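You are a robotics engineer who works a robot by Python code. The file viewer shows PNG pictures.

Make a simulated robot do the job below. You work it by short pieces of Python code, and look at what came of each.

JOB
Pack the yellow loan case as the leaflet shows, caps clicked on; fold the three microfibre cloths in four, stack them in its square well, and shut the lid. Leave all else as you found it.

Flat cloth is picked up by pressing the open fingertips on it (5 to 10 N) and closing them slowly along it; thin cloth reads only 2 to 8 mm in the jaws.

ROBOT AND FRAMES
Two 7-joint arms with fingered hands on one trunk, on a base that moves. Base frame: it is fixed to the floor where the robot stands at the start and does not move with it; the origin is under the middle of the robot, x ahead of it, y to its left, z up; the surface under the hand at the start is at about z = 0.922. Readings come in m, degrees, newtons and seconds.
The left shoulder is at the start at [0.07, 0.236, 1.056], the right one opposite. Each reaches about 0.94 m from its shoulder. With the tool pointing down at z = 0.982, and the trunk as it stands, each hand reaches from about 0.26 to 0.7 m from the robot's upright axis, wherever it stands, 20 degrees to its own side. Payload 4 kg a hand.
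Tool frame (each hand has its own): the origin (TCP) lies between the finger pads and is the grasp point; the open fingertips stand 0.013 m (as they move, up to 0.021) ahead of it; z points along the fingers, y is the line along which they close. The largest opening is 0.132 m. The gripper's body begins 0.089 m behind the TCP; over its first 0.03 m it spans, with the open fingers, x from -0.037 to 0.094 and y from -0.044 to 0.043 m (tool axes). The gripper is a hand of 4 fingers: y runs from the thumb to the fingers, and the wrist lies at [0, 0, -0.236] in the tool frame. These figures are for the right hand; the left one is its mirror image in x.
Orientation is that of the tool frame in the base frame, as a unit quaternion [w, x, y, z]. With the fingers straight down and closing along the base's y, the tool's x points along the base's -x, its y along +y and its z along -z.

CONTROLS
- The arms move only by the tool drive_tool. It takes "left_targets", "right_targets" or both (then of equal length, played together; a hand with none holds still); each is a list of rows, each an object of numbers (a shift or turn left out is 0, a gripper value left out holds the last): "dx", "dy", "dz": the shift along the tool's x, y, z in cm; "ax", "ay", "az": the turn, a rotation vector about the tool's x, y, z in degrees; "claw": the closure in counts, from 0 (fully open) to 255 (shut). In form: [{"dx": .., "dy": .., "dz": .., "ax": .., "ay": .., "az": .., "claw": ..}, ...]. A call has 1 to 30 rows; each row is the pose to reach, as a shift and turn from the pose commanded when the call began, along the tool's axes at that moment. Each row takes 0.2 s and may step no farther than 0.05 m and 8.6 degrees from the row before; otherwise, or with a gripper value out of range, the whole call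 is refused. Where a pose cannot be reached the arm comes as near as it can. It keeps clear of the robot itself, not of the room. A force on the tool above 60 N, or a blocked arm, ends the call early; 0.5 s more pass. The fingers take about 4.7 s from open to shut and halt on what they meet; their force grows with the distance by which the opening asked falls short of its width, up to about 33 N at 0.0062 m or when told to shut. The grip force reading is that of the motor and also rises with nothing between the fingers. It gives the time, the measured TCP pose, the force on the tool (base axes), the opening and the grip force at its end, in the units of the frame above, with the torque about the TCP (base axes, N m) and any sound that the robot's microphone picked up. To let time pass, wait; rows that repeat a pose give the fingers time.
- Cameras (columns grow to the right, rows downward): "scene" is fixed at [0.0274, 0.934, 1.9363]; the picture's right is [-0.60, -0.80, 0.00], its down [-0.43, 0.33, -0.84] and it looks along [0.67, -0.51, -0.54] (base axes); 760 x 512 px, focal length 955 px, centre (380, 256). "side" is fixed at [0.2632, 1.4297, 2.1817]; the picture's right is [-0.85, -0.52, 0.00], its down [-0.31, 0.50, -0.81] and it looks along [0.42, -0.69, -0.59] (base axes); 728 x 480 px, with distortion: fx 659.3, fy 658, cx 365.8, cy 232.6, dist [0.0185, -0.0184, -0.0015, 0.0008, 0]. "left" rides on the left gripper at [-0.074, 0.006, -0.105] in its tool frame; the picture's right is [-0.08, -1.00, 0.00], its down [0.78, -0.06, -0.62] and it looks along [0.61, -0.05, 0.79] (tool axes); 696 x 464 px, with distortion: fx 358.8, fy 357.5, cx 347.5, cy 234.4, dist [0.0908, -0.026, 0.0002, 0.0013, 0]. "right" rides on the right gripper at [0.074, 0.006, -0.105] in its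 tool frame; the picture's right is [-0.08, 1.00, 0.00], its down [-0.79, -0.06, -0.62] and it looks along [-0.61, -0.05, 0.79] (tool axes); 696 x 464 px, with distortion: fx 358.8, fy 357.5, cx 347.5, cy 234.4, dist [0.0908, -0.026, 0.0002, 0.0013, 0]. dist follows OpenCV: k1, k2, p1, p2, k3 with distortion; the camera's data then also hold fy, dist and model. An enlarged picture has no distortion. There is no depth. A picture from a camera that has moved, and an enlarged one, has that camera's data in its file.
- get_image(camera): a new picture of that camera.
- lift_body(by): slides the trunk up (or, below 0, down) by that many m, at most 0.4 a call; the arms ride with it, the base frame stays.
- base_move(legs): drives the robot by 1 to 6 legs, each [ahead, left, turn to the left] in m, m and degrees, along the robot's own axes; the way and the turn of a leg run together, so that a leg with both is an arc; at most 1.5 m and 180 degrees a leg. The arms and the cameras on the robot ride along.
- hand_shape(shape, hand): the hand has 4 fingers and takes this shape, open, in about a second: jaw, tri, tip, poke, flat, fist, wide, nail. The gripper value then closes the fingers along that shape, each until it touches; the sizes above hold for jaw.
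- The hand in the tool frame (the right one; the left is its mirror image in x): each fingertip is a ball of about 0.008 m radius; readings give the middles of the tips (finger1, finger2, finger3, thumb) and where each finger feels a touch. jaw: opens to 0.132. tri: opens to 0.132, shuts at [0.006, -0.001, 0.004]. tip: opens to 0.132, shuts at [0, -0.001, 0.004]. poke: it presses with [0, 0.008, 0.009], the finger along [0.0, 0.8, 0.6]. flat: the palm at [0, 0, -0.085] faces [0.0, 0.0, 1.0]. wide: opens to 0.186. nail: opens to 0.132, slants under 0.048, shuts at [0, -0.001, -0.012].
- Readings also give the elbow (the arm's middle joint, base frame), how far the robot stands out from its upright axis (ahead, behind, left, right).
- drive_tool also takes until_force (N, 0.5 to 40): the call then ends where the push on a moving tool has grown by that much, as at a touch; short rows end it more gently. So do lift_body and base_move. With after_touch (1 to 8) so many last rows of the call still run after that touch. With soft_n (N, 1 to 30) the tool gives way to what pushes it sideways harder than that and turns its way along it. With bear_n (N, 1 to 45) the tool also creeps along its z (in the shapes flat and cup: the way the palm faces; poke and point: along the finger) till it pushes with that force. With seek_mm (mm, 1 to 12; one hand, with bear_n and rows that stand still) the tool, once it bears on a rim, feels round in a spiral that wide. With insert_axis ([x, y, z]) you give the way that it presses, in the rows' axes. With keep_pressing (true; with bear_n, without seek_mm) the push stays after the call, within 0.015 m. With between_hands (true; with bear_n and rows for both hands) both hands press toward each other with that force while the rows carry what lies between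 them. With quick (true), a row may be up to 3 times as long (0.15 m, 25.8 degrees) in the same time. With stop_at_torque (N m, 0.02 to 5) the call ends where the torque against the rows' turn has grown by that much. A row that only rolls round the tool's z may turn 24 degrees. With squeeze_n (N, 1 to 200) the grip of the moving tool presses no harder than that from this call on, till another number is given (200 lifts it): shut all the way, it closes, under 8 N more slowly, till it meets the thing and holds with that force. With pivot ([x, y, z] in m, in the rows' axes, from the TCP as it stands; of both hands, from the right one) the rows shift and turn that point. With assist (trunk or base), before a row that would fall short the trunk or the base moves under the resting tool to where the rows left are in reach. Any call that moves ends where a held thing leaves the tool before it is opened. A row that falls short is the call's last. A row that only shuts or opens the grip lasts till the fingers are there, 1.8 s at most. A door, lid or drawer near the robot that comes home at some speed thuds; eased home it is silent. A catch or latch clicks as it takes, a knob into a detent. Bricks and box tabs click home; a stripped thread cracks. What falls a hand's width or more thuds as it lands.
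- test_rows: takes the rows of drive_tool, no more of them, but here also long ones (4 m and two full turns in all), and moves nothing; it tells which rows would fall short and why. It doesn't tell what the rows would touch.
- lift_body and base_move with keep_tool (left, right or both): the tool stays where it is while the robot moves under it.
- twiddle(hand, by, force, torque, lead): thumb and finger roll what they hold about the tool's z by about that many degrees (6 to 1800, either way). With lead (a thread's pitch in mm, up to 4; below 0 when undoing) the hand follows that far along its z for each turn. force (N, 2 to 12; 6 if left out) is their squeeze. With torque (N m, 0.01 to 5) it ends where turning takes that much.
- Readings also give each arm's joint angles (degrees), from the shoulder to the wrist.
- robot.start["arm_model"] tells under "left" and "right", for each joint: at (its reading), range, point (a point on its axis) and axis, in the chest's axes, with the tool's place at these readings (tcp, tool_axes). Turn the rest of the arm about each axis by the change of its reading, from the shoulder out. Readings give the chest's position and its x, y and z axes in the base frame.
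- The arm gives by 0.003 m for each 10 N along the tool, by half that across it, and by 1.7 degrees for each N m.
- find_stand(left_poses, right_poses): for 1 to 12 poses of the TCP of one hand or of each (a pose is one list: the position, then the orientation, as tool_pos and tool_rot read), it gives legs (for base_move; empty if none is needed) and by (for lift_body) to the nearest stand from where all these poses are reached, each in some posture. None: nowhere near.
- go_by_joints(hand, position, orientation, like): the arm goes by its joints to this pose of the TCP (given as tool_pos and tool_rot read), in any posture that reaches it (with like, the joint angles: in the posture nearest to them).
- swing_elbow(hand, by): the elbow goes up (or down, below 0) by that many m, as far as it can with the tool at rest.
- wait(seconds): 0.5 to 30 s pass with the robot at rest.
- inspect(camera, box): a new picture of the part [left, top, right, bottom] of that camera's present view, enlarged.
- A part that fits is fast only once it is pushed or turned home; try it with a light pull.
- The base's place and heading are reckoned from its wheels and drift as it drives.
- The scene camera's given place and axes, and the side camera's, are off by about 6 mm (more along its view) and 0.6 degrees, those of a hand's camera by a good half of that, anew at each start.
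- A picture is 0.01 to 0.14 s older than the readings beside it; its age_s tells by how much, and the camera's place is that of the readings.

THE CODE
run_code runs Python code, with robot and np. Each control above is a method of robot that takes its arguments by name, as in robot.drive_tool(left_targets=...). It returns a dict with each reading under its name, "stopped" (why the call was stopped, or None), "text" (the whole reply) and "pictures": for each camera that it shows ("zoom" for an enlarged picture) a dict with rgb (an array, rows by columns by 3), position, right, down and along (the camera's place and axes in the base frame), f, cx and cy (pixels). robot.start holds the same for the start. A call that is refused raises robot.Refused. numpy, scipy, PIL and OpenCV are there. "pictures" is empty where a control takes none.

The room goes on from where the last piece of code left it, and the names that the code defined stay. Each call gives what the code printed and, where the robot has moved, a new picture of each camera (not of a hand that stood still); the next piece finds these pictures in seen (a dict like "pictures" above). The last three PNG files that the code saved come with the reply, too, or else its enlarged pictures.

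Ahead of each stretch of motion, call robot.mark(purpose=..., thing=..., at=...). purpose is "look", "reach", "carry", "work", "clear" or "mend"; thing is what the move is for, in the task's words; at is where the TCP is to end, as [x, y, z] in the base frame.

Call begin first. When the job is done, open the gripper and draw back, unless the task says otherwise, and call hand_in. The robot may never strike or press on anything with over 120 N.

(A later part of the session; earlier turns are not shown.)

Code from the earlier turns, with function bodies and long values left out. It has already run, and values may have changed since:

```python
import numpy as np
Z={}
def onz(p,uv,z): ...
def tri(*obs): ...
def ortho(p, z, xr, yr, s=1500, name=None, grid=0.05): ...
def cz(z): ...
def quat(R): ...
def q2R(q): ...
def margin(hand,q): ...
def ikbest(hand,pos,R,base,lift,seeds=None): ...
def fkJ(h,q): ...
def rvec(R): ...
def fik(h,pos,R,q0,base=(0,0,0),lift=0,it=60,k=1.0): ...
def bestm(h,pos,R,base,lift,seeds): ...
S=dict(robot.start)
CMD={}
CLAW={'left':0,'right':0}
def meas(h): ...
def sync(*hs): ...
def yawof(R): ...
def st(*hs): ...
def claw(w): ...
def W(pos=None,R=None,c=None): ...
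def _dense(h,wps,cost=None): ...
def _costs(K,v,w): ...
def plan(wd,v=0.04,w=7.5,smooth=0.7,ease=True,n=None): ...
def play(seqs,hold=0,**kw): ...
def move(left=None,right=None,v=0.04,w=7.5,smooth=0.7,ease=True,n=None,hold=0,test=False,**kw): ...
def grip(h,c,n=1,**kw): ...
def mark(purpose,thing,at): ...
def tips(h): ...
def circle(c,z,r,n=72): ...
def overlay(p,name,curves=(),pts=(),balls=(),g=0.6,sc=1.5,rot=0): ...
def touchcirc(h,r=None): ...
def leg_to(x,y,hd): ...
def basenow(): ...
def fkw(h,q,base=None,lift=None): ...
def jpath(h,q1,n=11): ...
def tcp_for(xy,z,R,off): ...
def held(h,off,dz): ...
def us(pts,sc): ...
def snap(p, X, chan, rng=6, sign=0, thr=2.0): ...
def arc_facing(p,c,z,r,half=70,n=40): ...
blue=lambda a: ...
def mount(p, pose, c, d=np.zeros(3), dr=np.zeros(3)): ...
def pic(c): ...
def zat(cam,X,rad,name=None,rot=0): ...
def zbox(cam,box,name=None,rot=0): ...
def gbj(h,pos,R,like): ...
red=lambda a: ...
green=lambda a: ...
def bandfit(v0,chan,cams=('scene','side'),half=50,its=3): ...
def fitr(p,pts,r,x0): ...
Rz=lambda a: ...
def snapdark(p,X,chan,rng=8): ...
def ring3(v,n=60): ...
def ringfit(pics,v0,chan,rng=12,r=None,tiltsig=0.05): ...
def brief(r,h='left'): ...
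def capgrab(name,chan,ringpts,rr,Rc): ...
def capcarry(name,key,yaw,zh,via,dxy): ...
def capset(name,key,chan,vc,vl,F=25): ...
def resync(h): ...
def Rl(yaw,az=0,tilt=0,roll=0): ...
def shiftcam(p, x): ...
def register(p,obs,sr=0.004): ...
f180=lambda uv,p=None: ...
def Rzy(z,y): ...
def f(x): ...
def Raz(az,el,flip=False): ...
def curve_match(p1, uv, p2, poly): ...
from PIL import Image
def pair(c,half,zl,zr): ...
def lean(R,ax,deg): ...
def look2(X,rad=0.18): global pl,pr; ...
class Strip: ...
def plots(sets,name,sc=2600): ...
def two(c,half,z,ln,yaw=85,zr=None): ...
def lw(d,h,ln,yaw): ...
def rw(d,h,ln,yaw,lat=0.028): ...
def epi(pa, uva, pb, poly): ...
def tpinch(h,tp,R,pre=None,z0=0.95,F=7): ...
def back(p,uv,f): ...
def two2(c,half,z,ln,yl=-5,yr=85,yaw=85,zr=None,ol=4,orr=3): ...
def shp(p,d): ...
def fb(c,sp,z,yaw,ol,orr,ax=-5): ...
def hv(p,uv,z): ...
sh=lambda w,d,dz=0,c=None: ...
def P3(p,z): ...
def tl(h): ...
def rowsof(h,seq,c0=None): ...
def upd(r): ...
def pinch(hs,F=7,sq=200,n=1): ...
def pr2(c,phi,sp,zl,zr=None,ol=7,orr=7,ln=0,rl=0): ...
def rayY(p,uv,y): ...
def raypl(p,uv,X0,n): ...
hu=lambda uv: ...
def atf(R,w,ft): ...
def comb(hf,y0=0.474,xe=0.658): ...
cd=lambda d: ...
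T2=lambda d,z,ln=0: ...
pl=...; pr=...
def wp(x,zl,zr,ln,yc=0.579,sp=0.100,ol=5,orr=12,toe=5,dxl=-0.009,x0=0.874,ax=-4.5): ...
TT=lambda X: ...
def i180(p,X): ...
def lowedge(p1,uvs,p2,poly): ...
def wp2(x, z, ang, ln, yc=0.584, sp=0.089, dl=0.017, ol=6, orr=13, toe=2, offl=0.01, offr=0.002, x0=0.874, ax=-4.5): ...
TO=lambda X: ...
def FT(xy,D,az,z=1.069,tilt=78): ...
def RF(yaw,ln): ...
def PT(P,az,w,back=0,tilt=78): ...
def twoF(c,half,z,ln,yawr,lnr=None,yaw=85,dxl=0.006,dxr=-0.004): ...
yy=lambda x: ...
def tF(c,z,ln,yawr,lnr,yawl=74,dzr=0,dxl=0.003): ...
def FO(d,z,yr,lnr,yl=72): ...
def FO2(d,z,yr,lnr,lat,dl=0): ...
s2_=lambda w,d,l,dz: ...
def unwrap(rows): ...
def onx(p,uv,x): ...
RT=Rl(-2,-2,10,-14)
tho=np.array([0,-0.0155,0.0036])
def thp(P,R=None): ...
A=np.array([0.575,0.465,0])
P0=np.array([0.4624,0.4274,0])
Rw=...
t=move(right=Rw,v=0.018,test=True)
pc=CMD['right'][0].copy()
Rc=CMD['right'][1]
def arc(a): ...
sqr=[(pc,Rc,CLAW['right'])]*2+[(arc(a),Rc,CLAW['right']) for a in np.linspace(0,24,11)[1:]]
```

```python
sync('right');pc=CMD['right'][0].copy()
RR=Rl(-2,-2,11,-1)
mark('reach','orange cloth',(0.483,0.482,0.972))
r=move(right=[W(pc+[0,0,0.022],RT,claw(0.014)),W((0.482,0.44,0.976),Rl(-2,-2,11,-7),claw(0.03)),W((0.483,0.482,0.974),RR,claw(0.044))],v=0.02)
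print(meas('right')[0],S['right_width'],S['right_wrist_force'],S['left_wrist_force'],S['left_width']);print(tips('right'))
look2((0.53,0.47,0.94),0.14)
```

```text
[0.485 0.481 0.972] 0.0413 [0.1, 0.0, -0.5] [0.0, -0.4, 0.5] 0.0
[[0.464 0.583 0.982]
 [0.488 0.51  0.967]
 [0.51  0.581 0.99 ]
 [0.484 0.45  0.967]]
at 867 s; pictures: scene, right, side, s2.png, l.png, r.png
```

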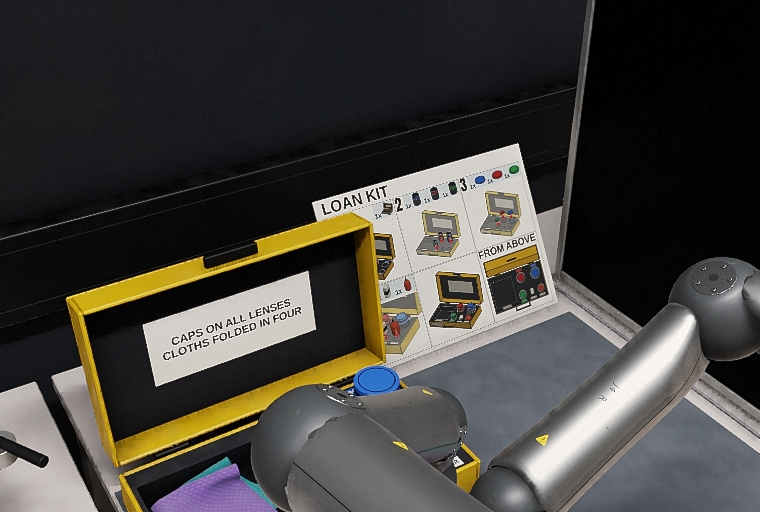

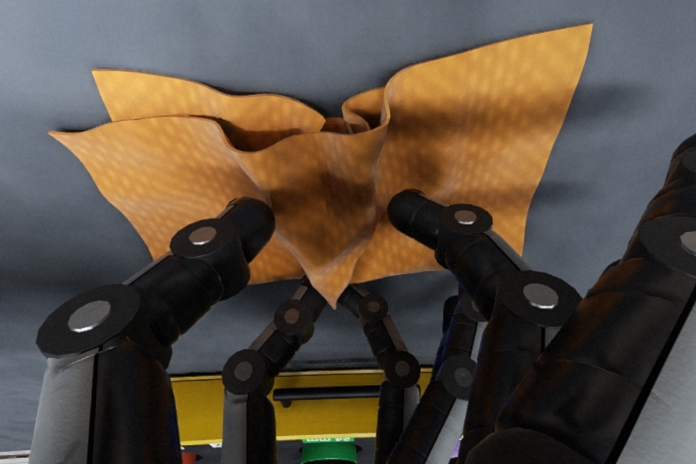

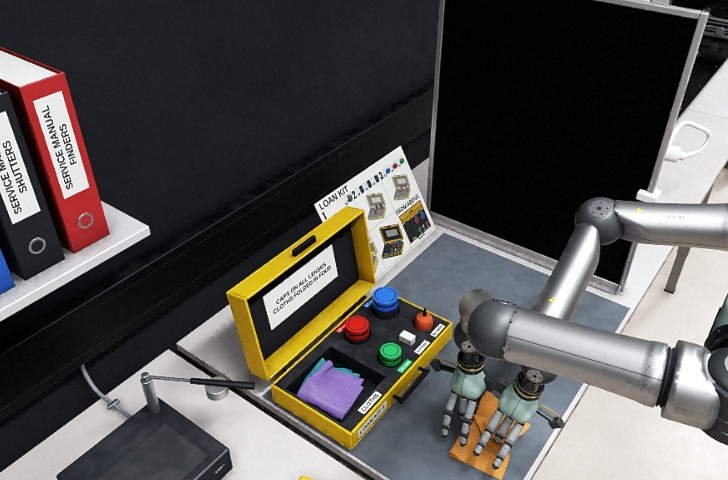

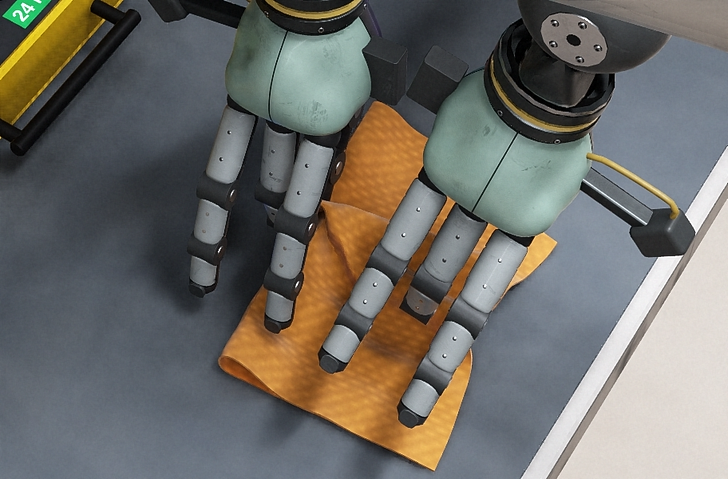

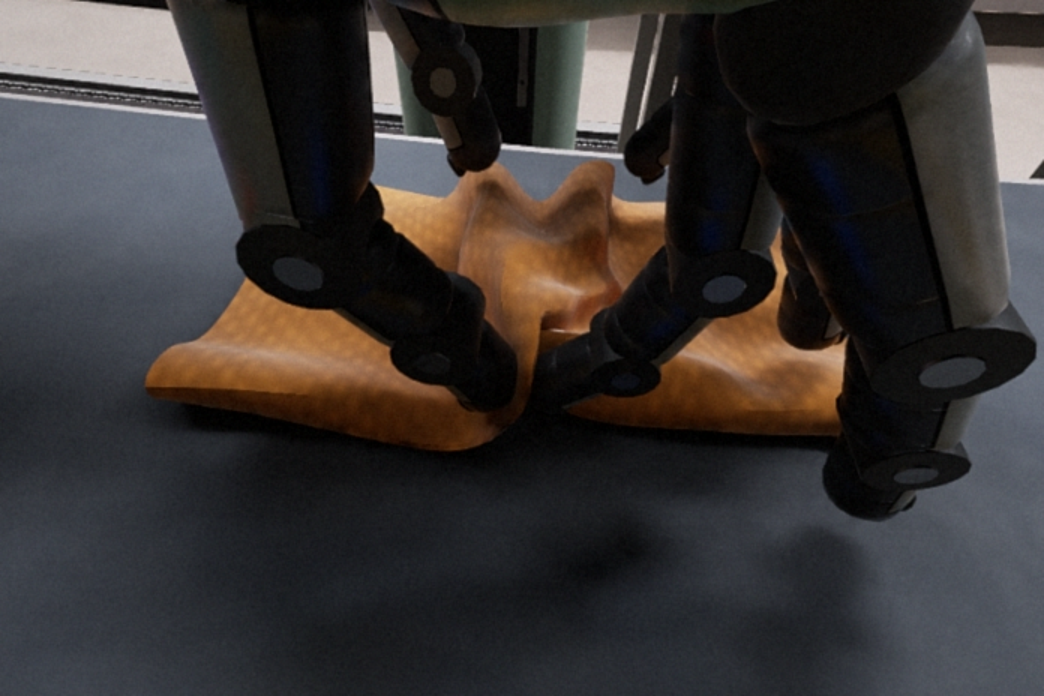

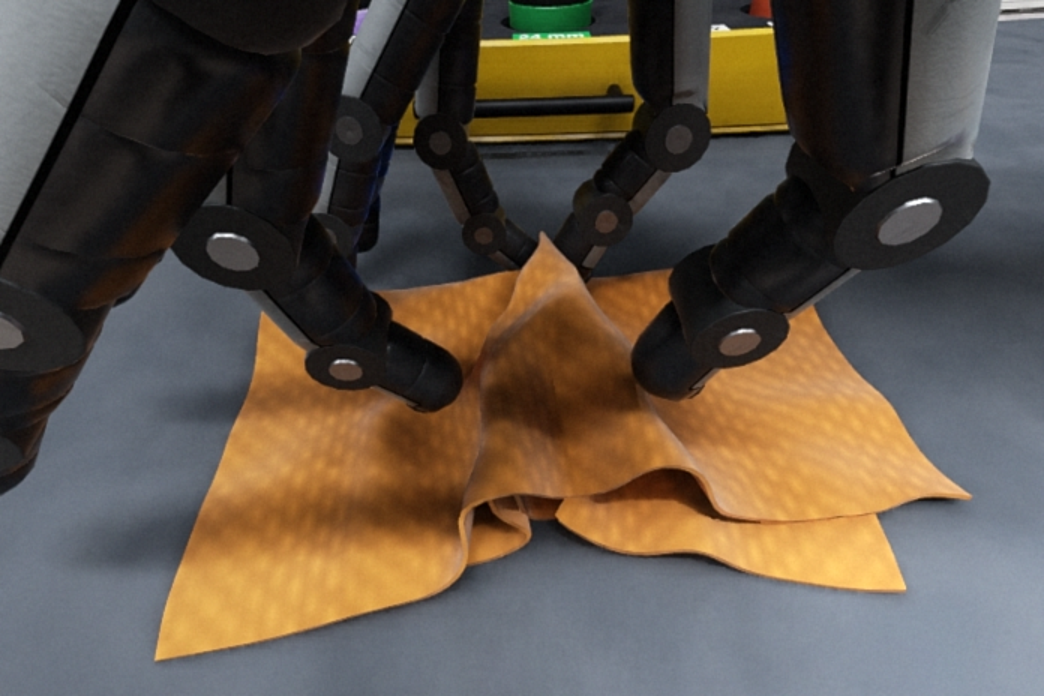

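```python
print('L flute',tri((pr,hu((485,499))),(pl,hu((600,162)))))
print('R flute',tri((pr,hu((672,468))),(pl,hu((490,163)))))
print('valley',tri((pr,hu((570,497))),(pl,hu((540,200)))))
for n_,uv in dict(TL=(156,660),TR=(970,497),BR=(905,590),footL=(445,590),footR=(725,517),Sfoot=(528,540),bmid=(543,519),BRfoot=(560,520),b2=(630,553),b3=(690,552)).items(): print(n_,onz(pr,hu(uv),0.9245).round(4))
Z['b']=zat('right',np.array([0.475,0.475,0.935]),0.045,'b.png',180)
Z['a']=zat('left',np.array([0.52,0.475,0.945]),0.05,'a.png',180)
for n_ in 'ab':
    im=np.array(Image.open(n_+'.png')).astype(float);Image.fromarray(np.clip(255*(im/255)**0.65,0,255).astype(np.uint8)).save(n_+'.png')
ortho(pr,0.925,(0.42,0.62),(0.34,0.62),3400,'or.png',0.02)
```

```text
L flute (array([0.468, 0.495, 0.944]), array([0.003, 0.003]))
R flute (array([0.472, 0.45 , 0.943]), array([0., 0.]))
valley (array([0.475, 0.472, 0.93 ]), array([0.003, 0.003]))
TL [0.451 0.573 0.924]
TR [0.466 0.369 0.924]
BR [0.445 0.401 0.924]
footL [0.457 0.509 0.924]
footR [0.467 0.434 0.924]
Sfoot [0.467 0.488 0.924]
bmid [0.473 0.483 0.924]
BRfoot [0.472 0.478 0.924]
b2 [0.46  0.462 0.924]
b3 [0.459 0.447 0.924]
at 867 s; pictures: a.png, b.png, or.png
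```

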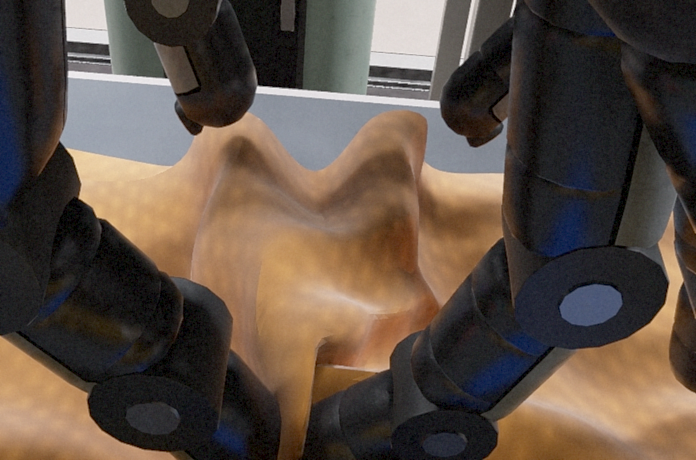

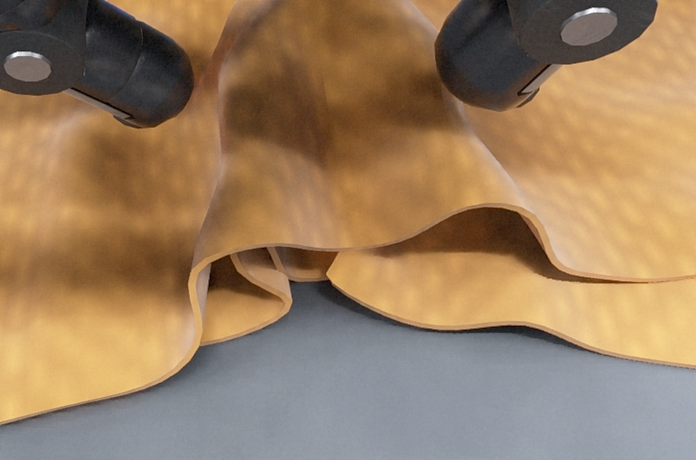

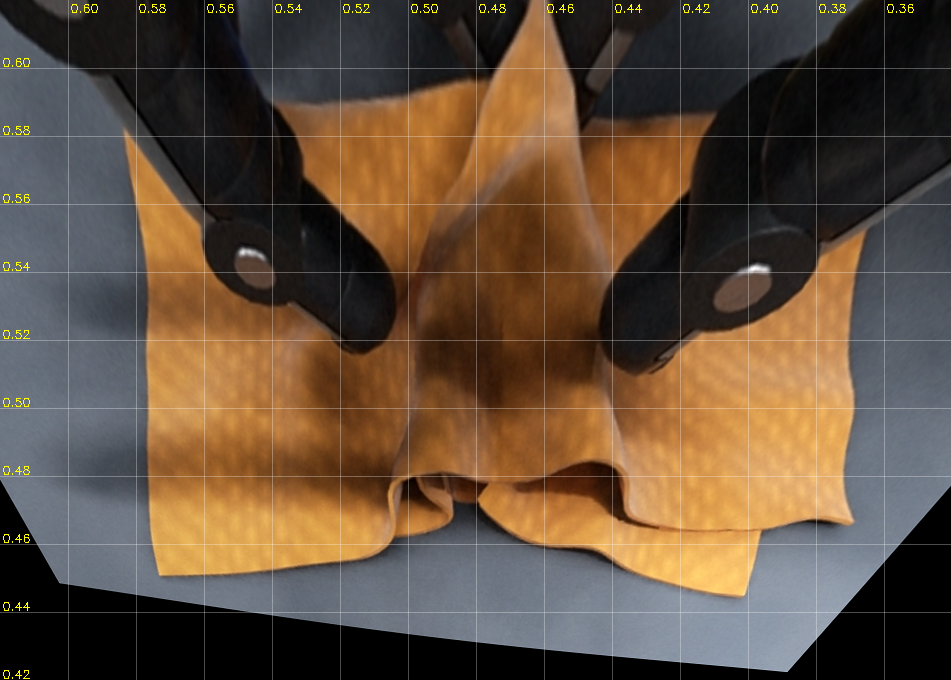

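```python
RR=Rl(-2,-2,11,-2.5)
mark('reach','orange cloth',(0.486,0.482,0.9395))
r=move(right=[W((0.486,0.4865,0.960),RR,claw(0.048)),W((0.486,0.484,0.949),RR,claw(0.053)),W((0.486,0.482,0.9395),RR,claw(0.057))],v=0.008)
print(meas('right')[0],S['right_width'],S['right_wrist_force'],S['left_wrist_force'],S['left_width']);print(tips('right'))
look2((0.53,0.47,0.94),0.14)
```

```text
[0.488 0.482 0.94 ] 0.0545 [-0.4, 1.7, 5.7] [-0.2, -0.5, 0.8] 0.0
[[0.467 0.584 0.951]
 [0.491 0.517 0.936]
 [0.512 0.581 0.96 ]
 [0.488 0.446 0.935]]
at 869 s; pictures: scene, right, side, s2.png, l.png, r.png
```

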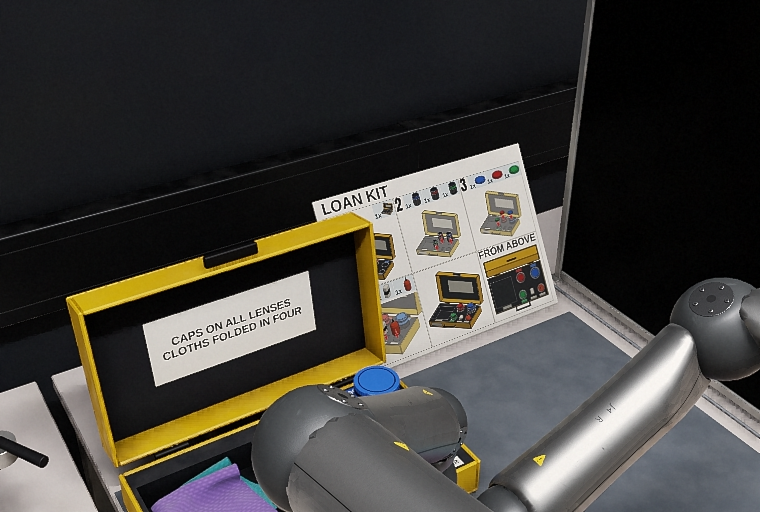

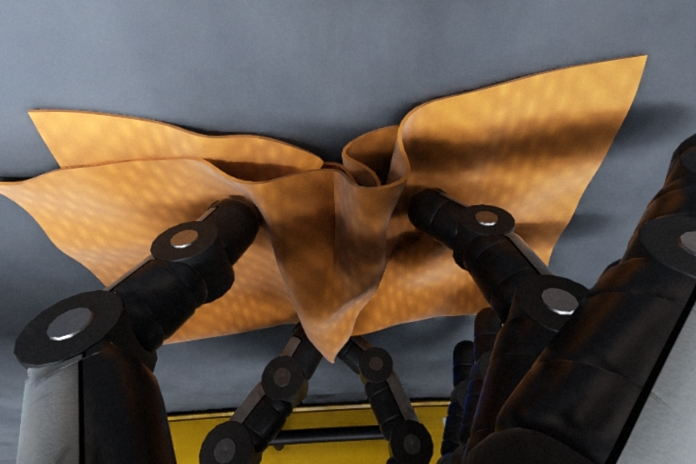

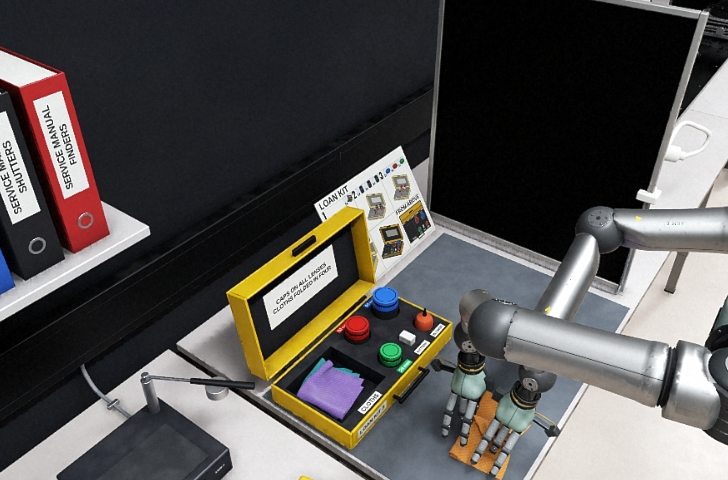

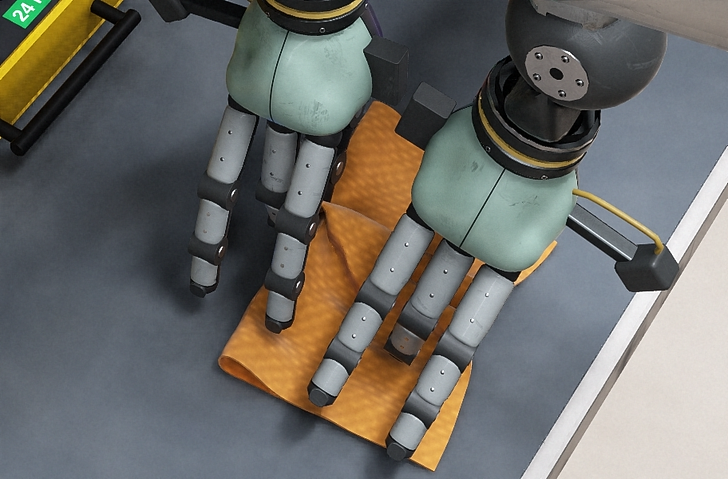

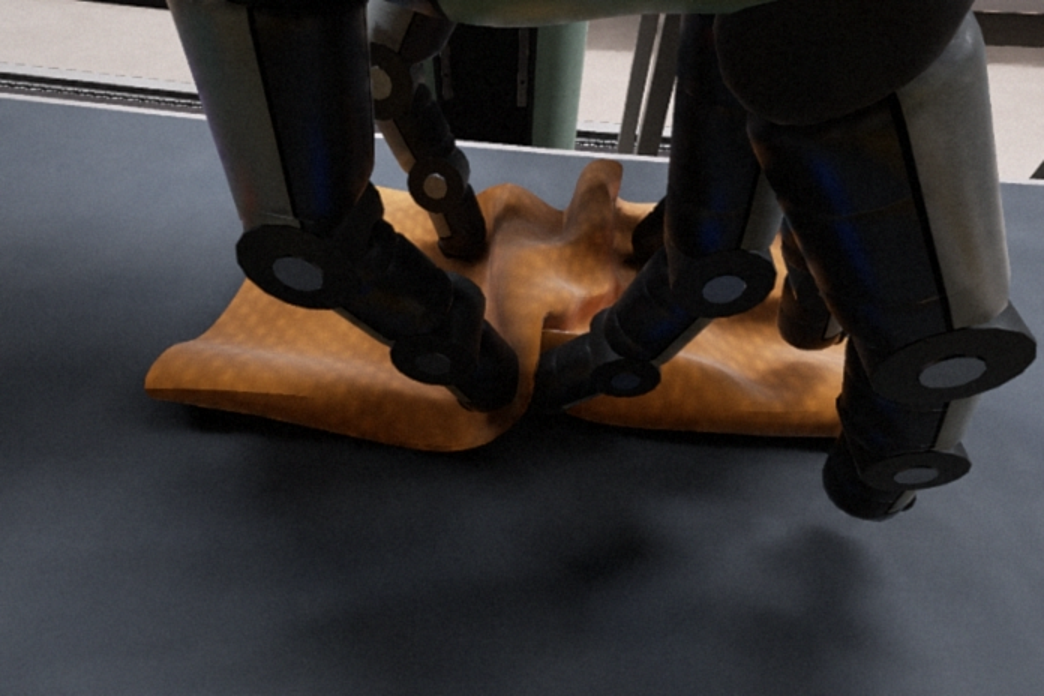

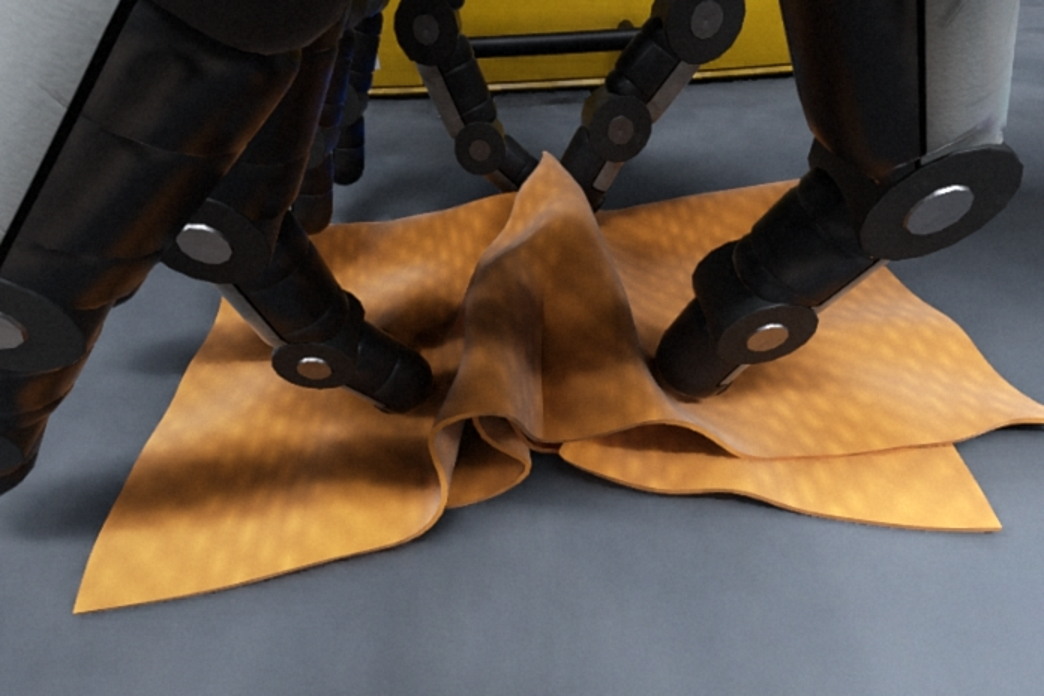

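```python
sync('right')
RR=Rl(-2,-2,11,-1)
mark('reach','orange cloth',(0.486,0.491,0.942))
r=move(right=[W((0.486,0.482,0.957),RR,claw(0.056)),W((0.486,0.493,0.960),RR,claw(0.034)),W((0.486,0.4925,0.950),RR,claw(0.034)),W((0.486,0.491,0.9425),RR,claw(0.036))],n=14,smooth=0.4)
print(meas('right')[0],S['right_width'],S['right_wrist_force'],S['left_wrist_force'],S['left_width']);print(tips('right'))
look2((0.53,0.47,0.94),0.14)
```

```text
[0.486 0.49  0.94 ] 0.0359 [0.3, 0.6, -0.3] [-0.3, -0.3, 0.8] 0.0
[[0.465 0.593 0.951]
 [0.487 0.517 0.937]
 [0.509 0.591 0.959]
 [0.485 0.464 0.936]]
at 872 s; pictures: scene, right, side, s2.png, l.png, r.png
```

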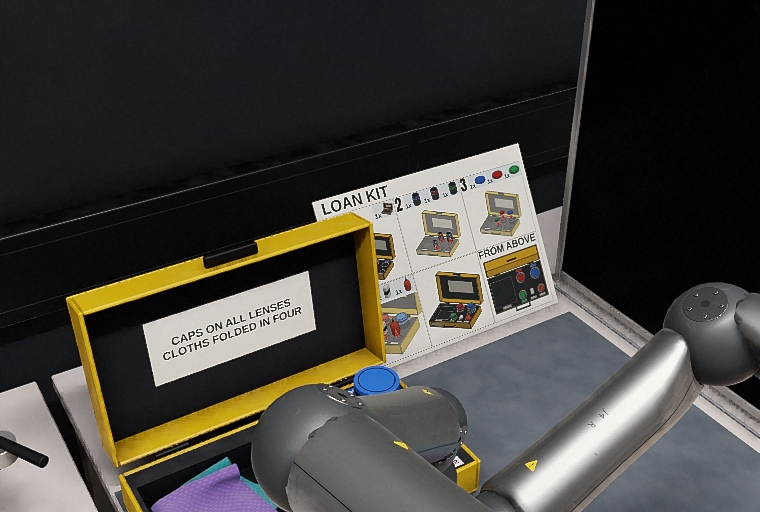

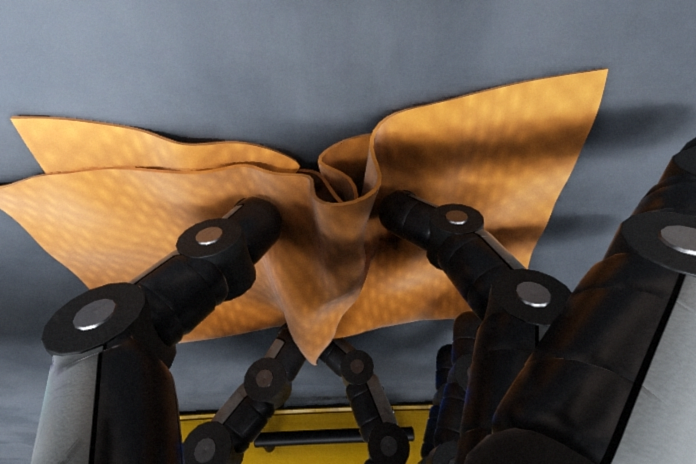

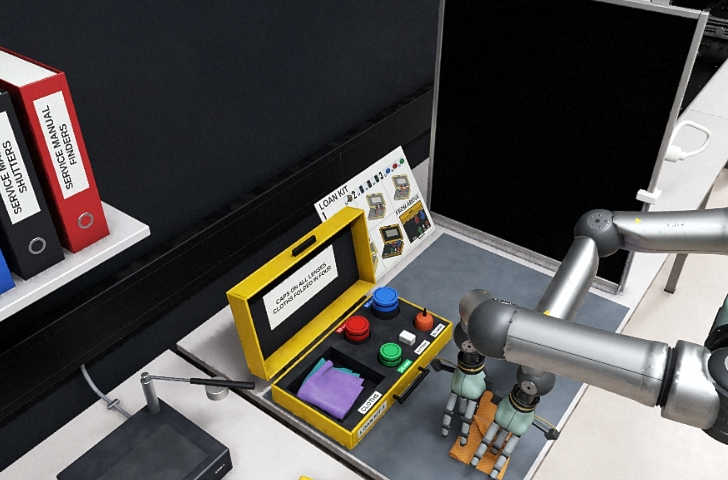

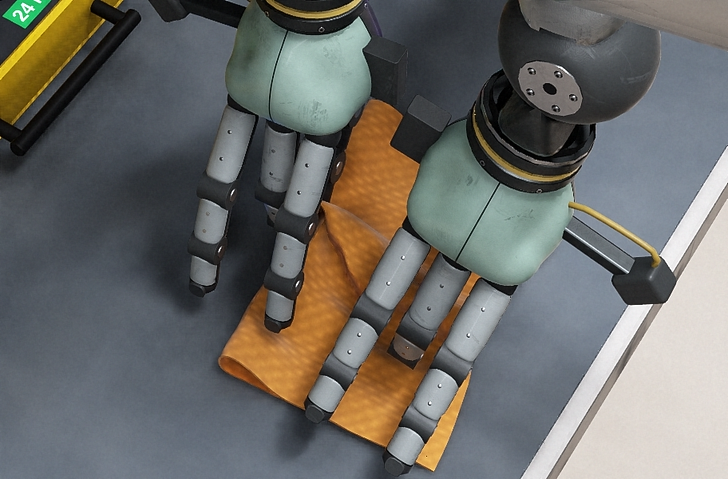

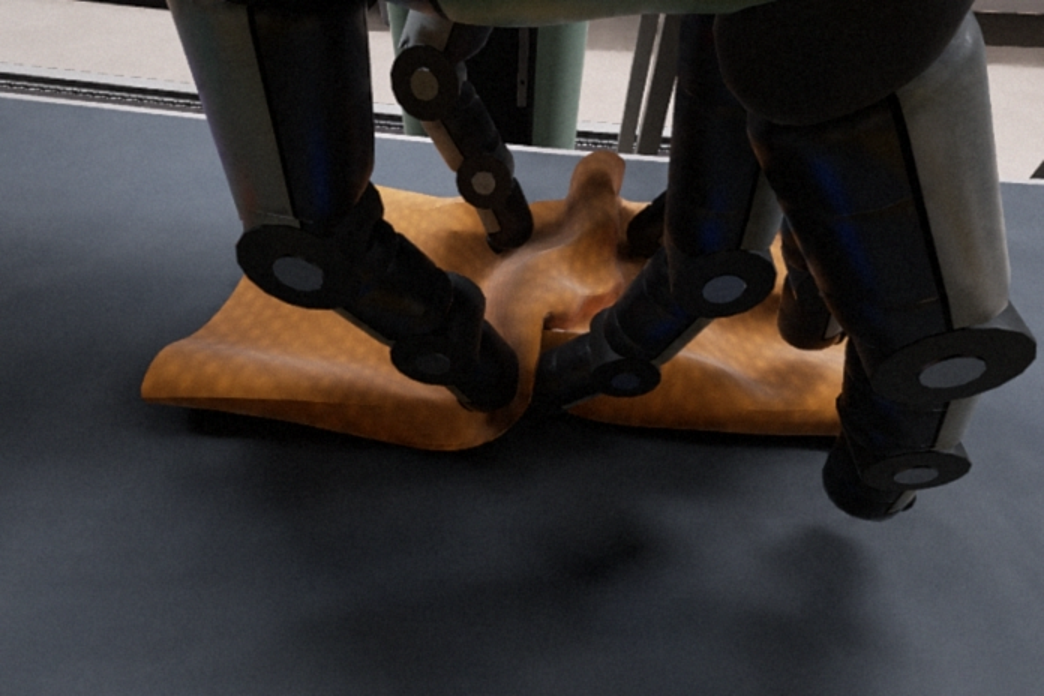

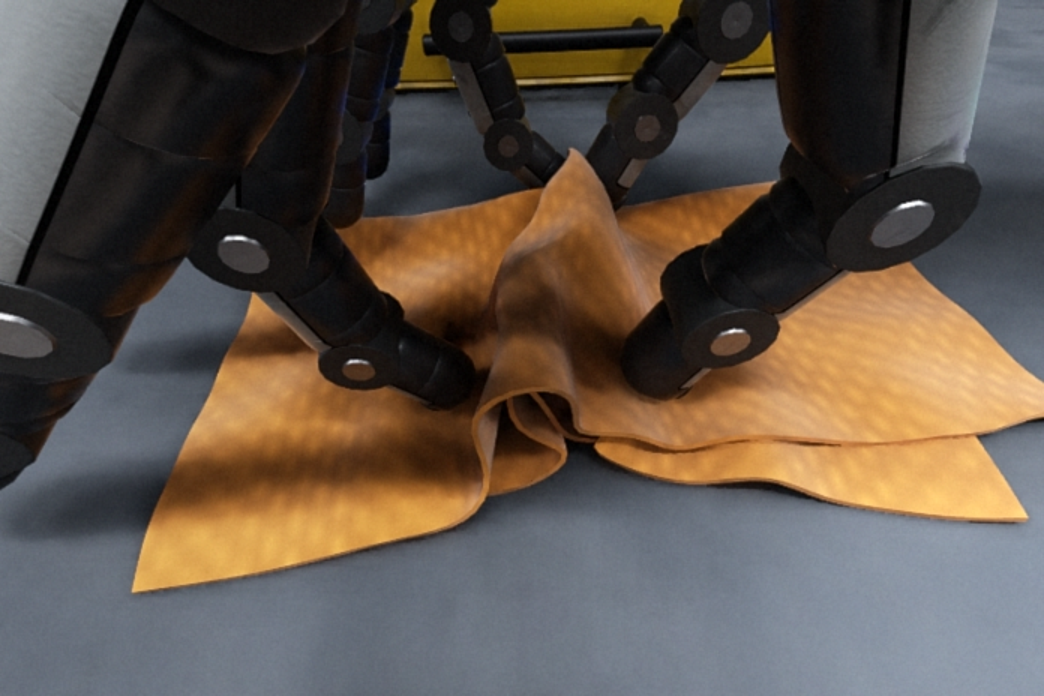

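```python
sync('right');pc=CMD['right'][0].copy();R1=Rl(-2,-2,11,-4);c0=CLAW['right']
sqr=[(pc,Rl(-2,-2,11,-2.5),c0)]+[(pc,R1,c0)]*2+[(pc+np.array([0,0.008*u,0]),R1,c0+(255-c0)*u) for u in np.linspace(0,1,8)[1:]]+[(pc+np.array([0,0.008,0]),R1,255)]
mark('work','orange cloth',pc+[0,0.008,0])
r=play({'right':sqr},bear_n=2.5)
print(meas('right')[0],S['right_width'],S['right_gripper_force'],S['right_wrist_force'],S['left_wrist_force'],S['left_width']);print(tips('right'),S['right_fingertips'])
look2((0.53,0.47,0.94),0.14)
```

```text
[0.487 0.497 0.939] 0.0143 33.1 [-0.1, -2.5, 3.7] [-1.1, 0.1, 1.0] 0.0
[[0.466 0.576 0.935]
 [0.487 0.501 0.939]
 [0.511 0.575 0.943]
 [0.486 0.484 0.937]] [[0.0234, 0.078, 0.0038], [-0.0004, 0.0041, 0.0001], [-0.0225, 0.0781, 0.0044], [0.0005, -0.0129, 0.0005]]
at 874 s; pictures: scene, right, side, s2.png, l.png, r.png
```

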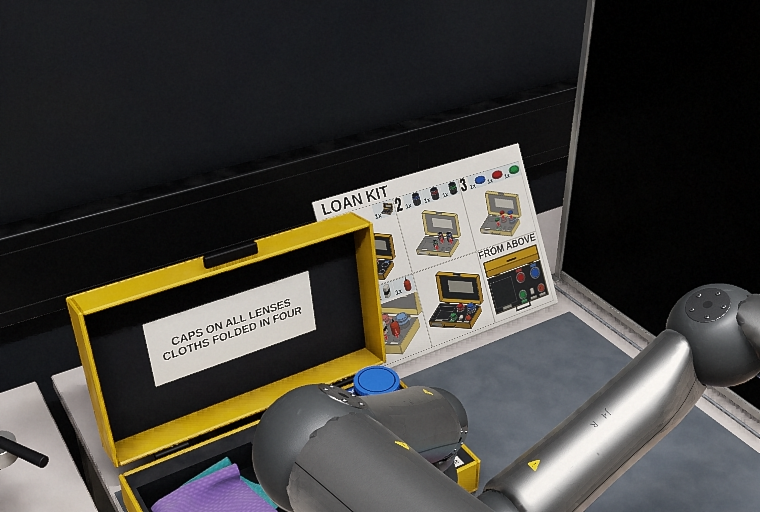

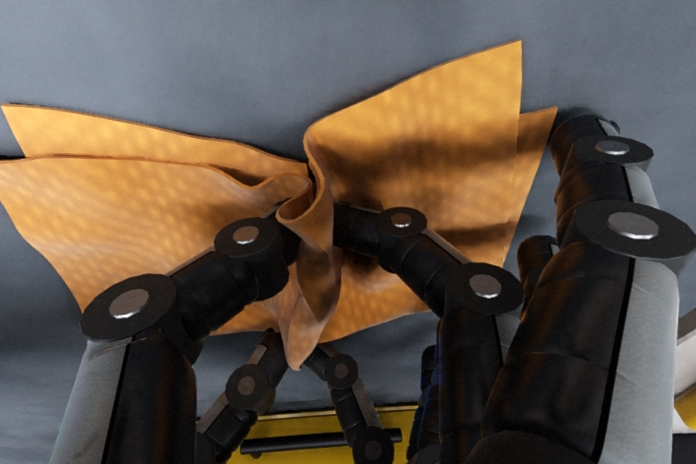

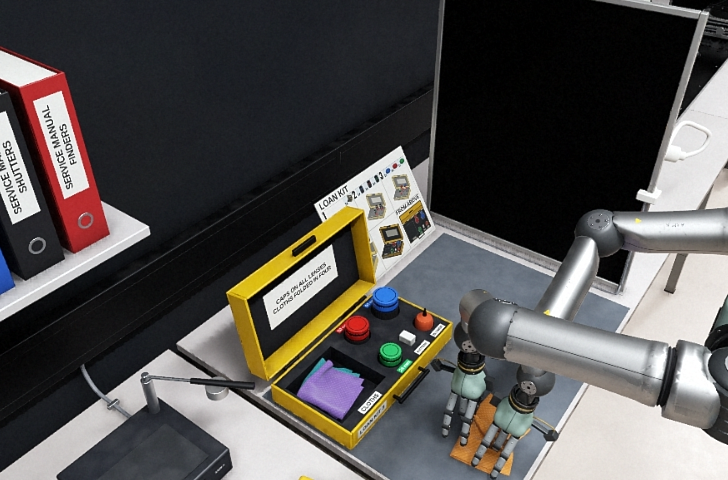

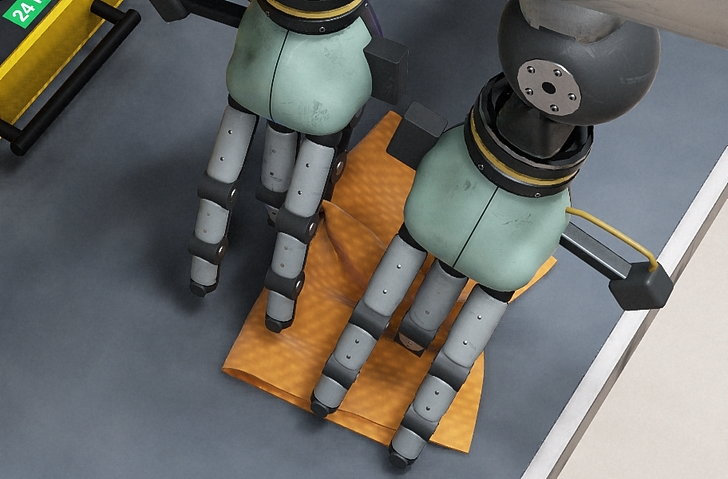

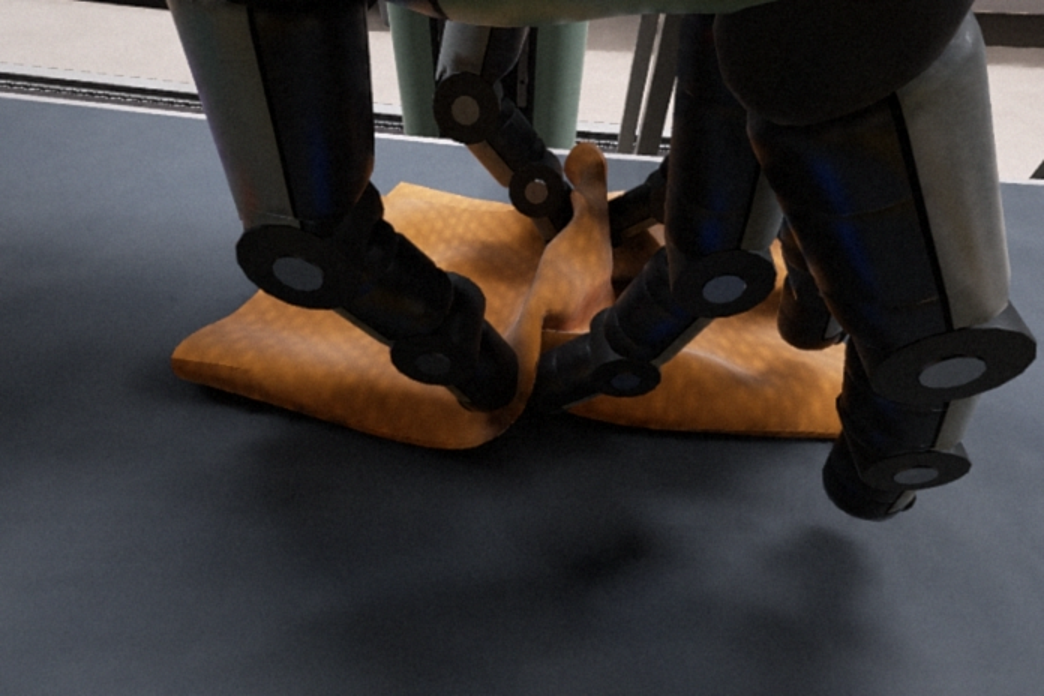

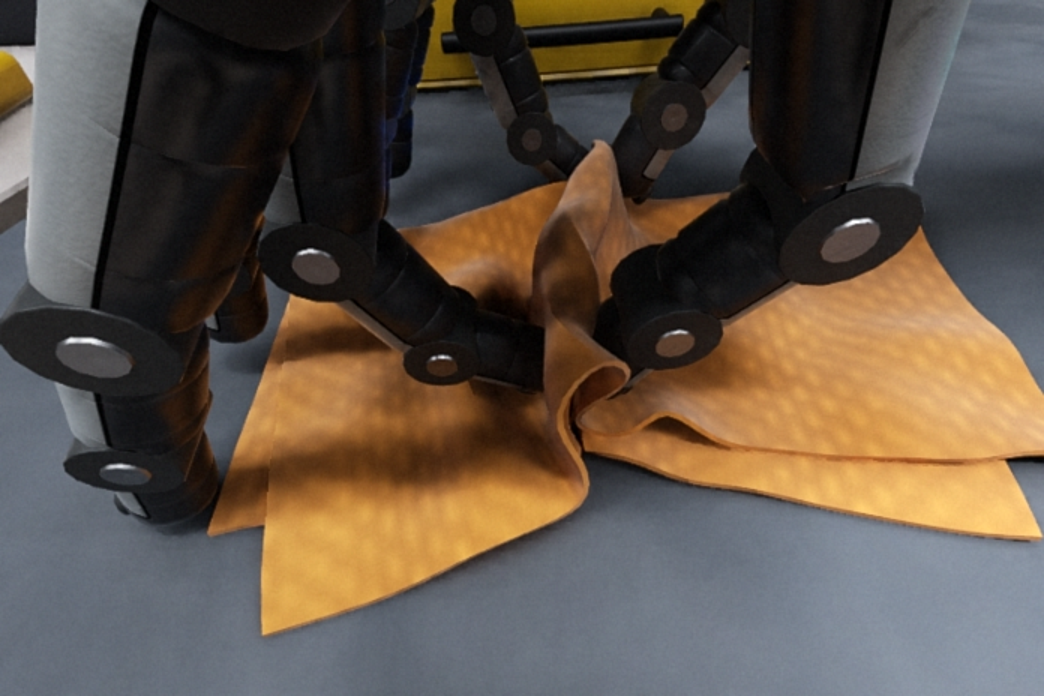

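```python
for n_,uv in dict(TL=(262,634),BL=(208,535),BR=(1041,539),footL=(580,505),footR=(610,432)).items(): print(n_,onz(pr,hu(uv),0.9245).round(4))
Z['b']=zat('right',np.array([0.478,0.492,0.936]),0.028,'b.png',180)
Z['a']=zat('left',np.array([0.53,0.48,0.945]),0.04,'a.png',180)
for n_ in 'ab':
    im=np.array(Image.open(n_+'.png')).astype(float);Image.fromarray(np.clip(255*(im/255)**0.6,0,255).astype(np.uint8)).save(n_+'.png')
```

```text
TL [0.44  0.554 0.924]
BL [0.461 0.571 0.924]
BR [0.441 0.413 0.924]
footL [0.457 0.494 0.924]
footR [0.475 0.483 0.924]
at 874 s; pictures: a.png, b.png
```

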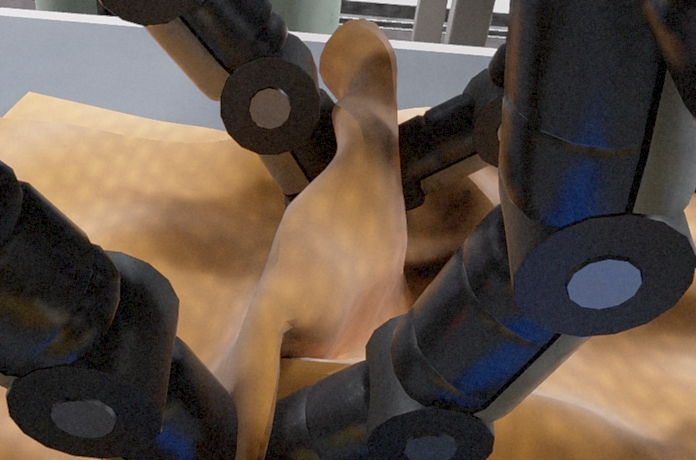

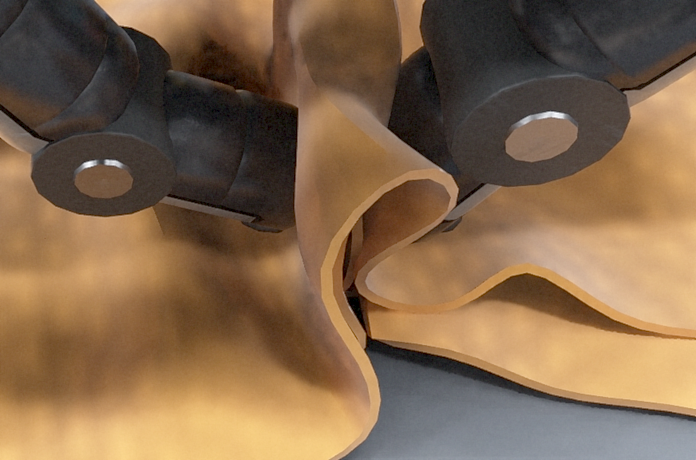

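```python
sync();CLAW['left']=255;CLAW['right']=255
def pr3(c,phi,sp,zl,zr,ol,orr,yawo=0):
    a,b=pr2(c,phi,sp,zl,zr,ol=ol,orr=orr)
    g=np.array([-np.sin(np.radians(phi)),np.cos(np.radians(phi)),0])
    return W(a[0],Rl(phi+yawo,phi+180,ol),255),W(b[0]+g*0.004,Rl(phi+yawo,phi,orr),255)
ws=[pr3((0.5305,0.478),-15,0.0905,0.966,0.958,7,11,11),pr3((0.5305,0.470),-6,0.090,1.005,0.997,8,11,3),pr3((0.530,0.462),0,0.090,1.055,1.047,10,11,0)]
Lw=[w[0] for w in ws];Rw=[w[1] for w in ws]
t=move(left=Lw,right=Rw,v=0.012,w=6,test=True)
if 'every row' in t['text']:
    mark('work','orange cloth',Lw[-1][0])
    r=move(left=Lw,right=Rw,v=0.012,w=6)
    print(meas('left')[0],meas('right')[0],S['left_width'],S['right_width'],S['left_wrist_force'],S['right_wrist_force'])
    look2((0.53,0.465,1.0),0.15)
```

```text
11 rows: every row is in reach
left fingertips at the last pose, as now bent (base frame): [[0.597, 0.539, 1.047], [0.574, 0.471, 1.048], [0.552, 0.54, 1.055], [0.574, 0.454, 1.05]]
right fingertips at the last pose, as now bent (base frame): [[0.463, 0.545, 1.038], [0.485, 0.471, 1.046], [0.508, 0.545, 1.047], [0.485, 0.454, 1.045]]
[0.575 0.462 1.056] [0.484 0.467 1.046] 0.0 0.0138 [-0.2, -0.3, 0.9] [0.0, 0.3, -0.6]
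at 877 s; pictures: scene, right, left, side, s2.png, l.png, r.png
```

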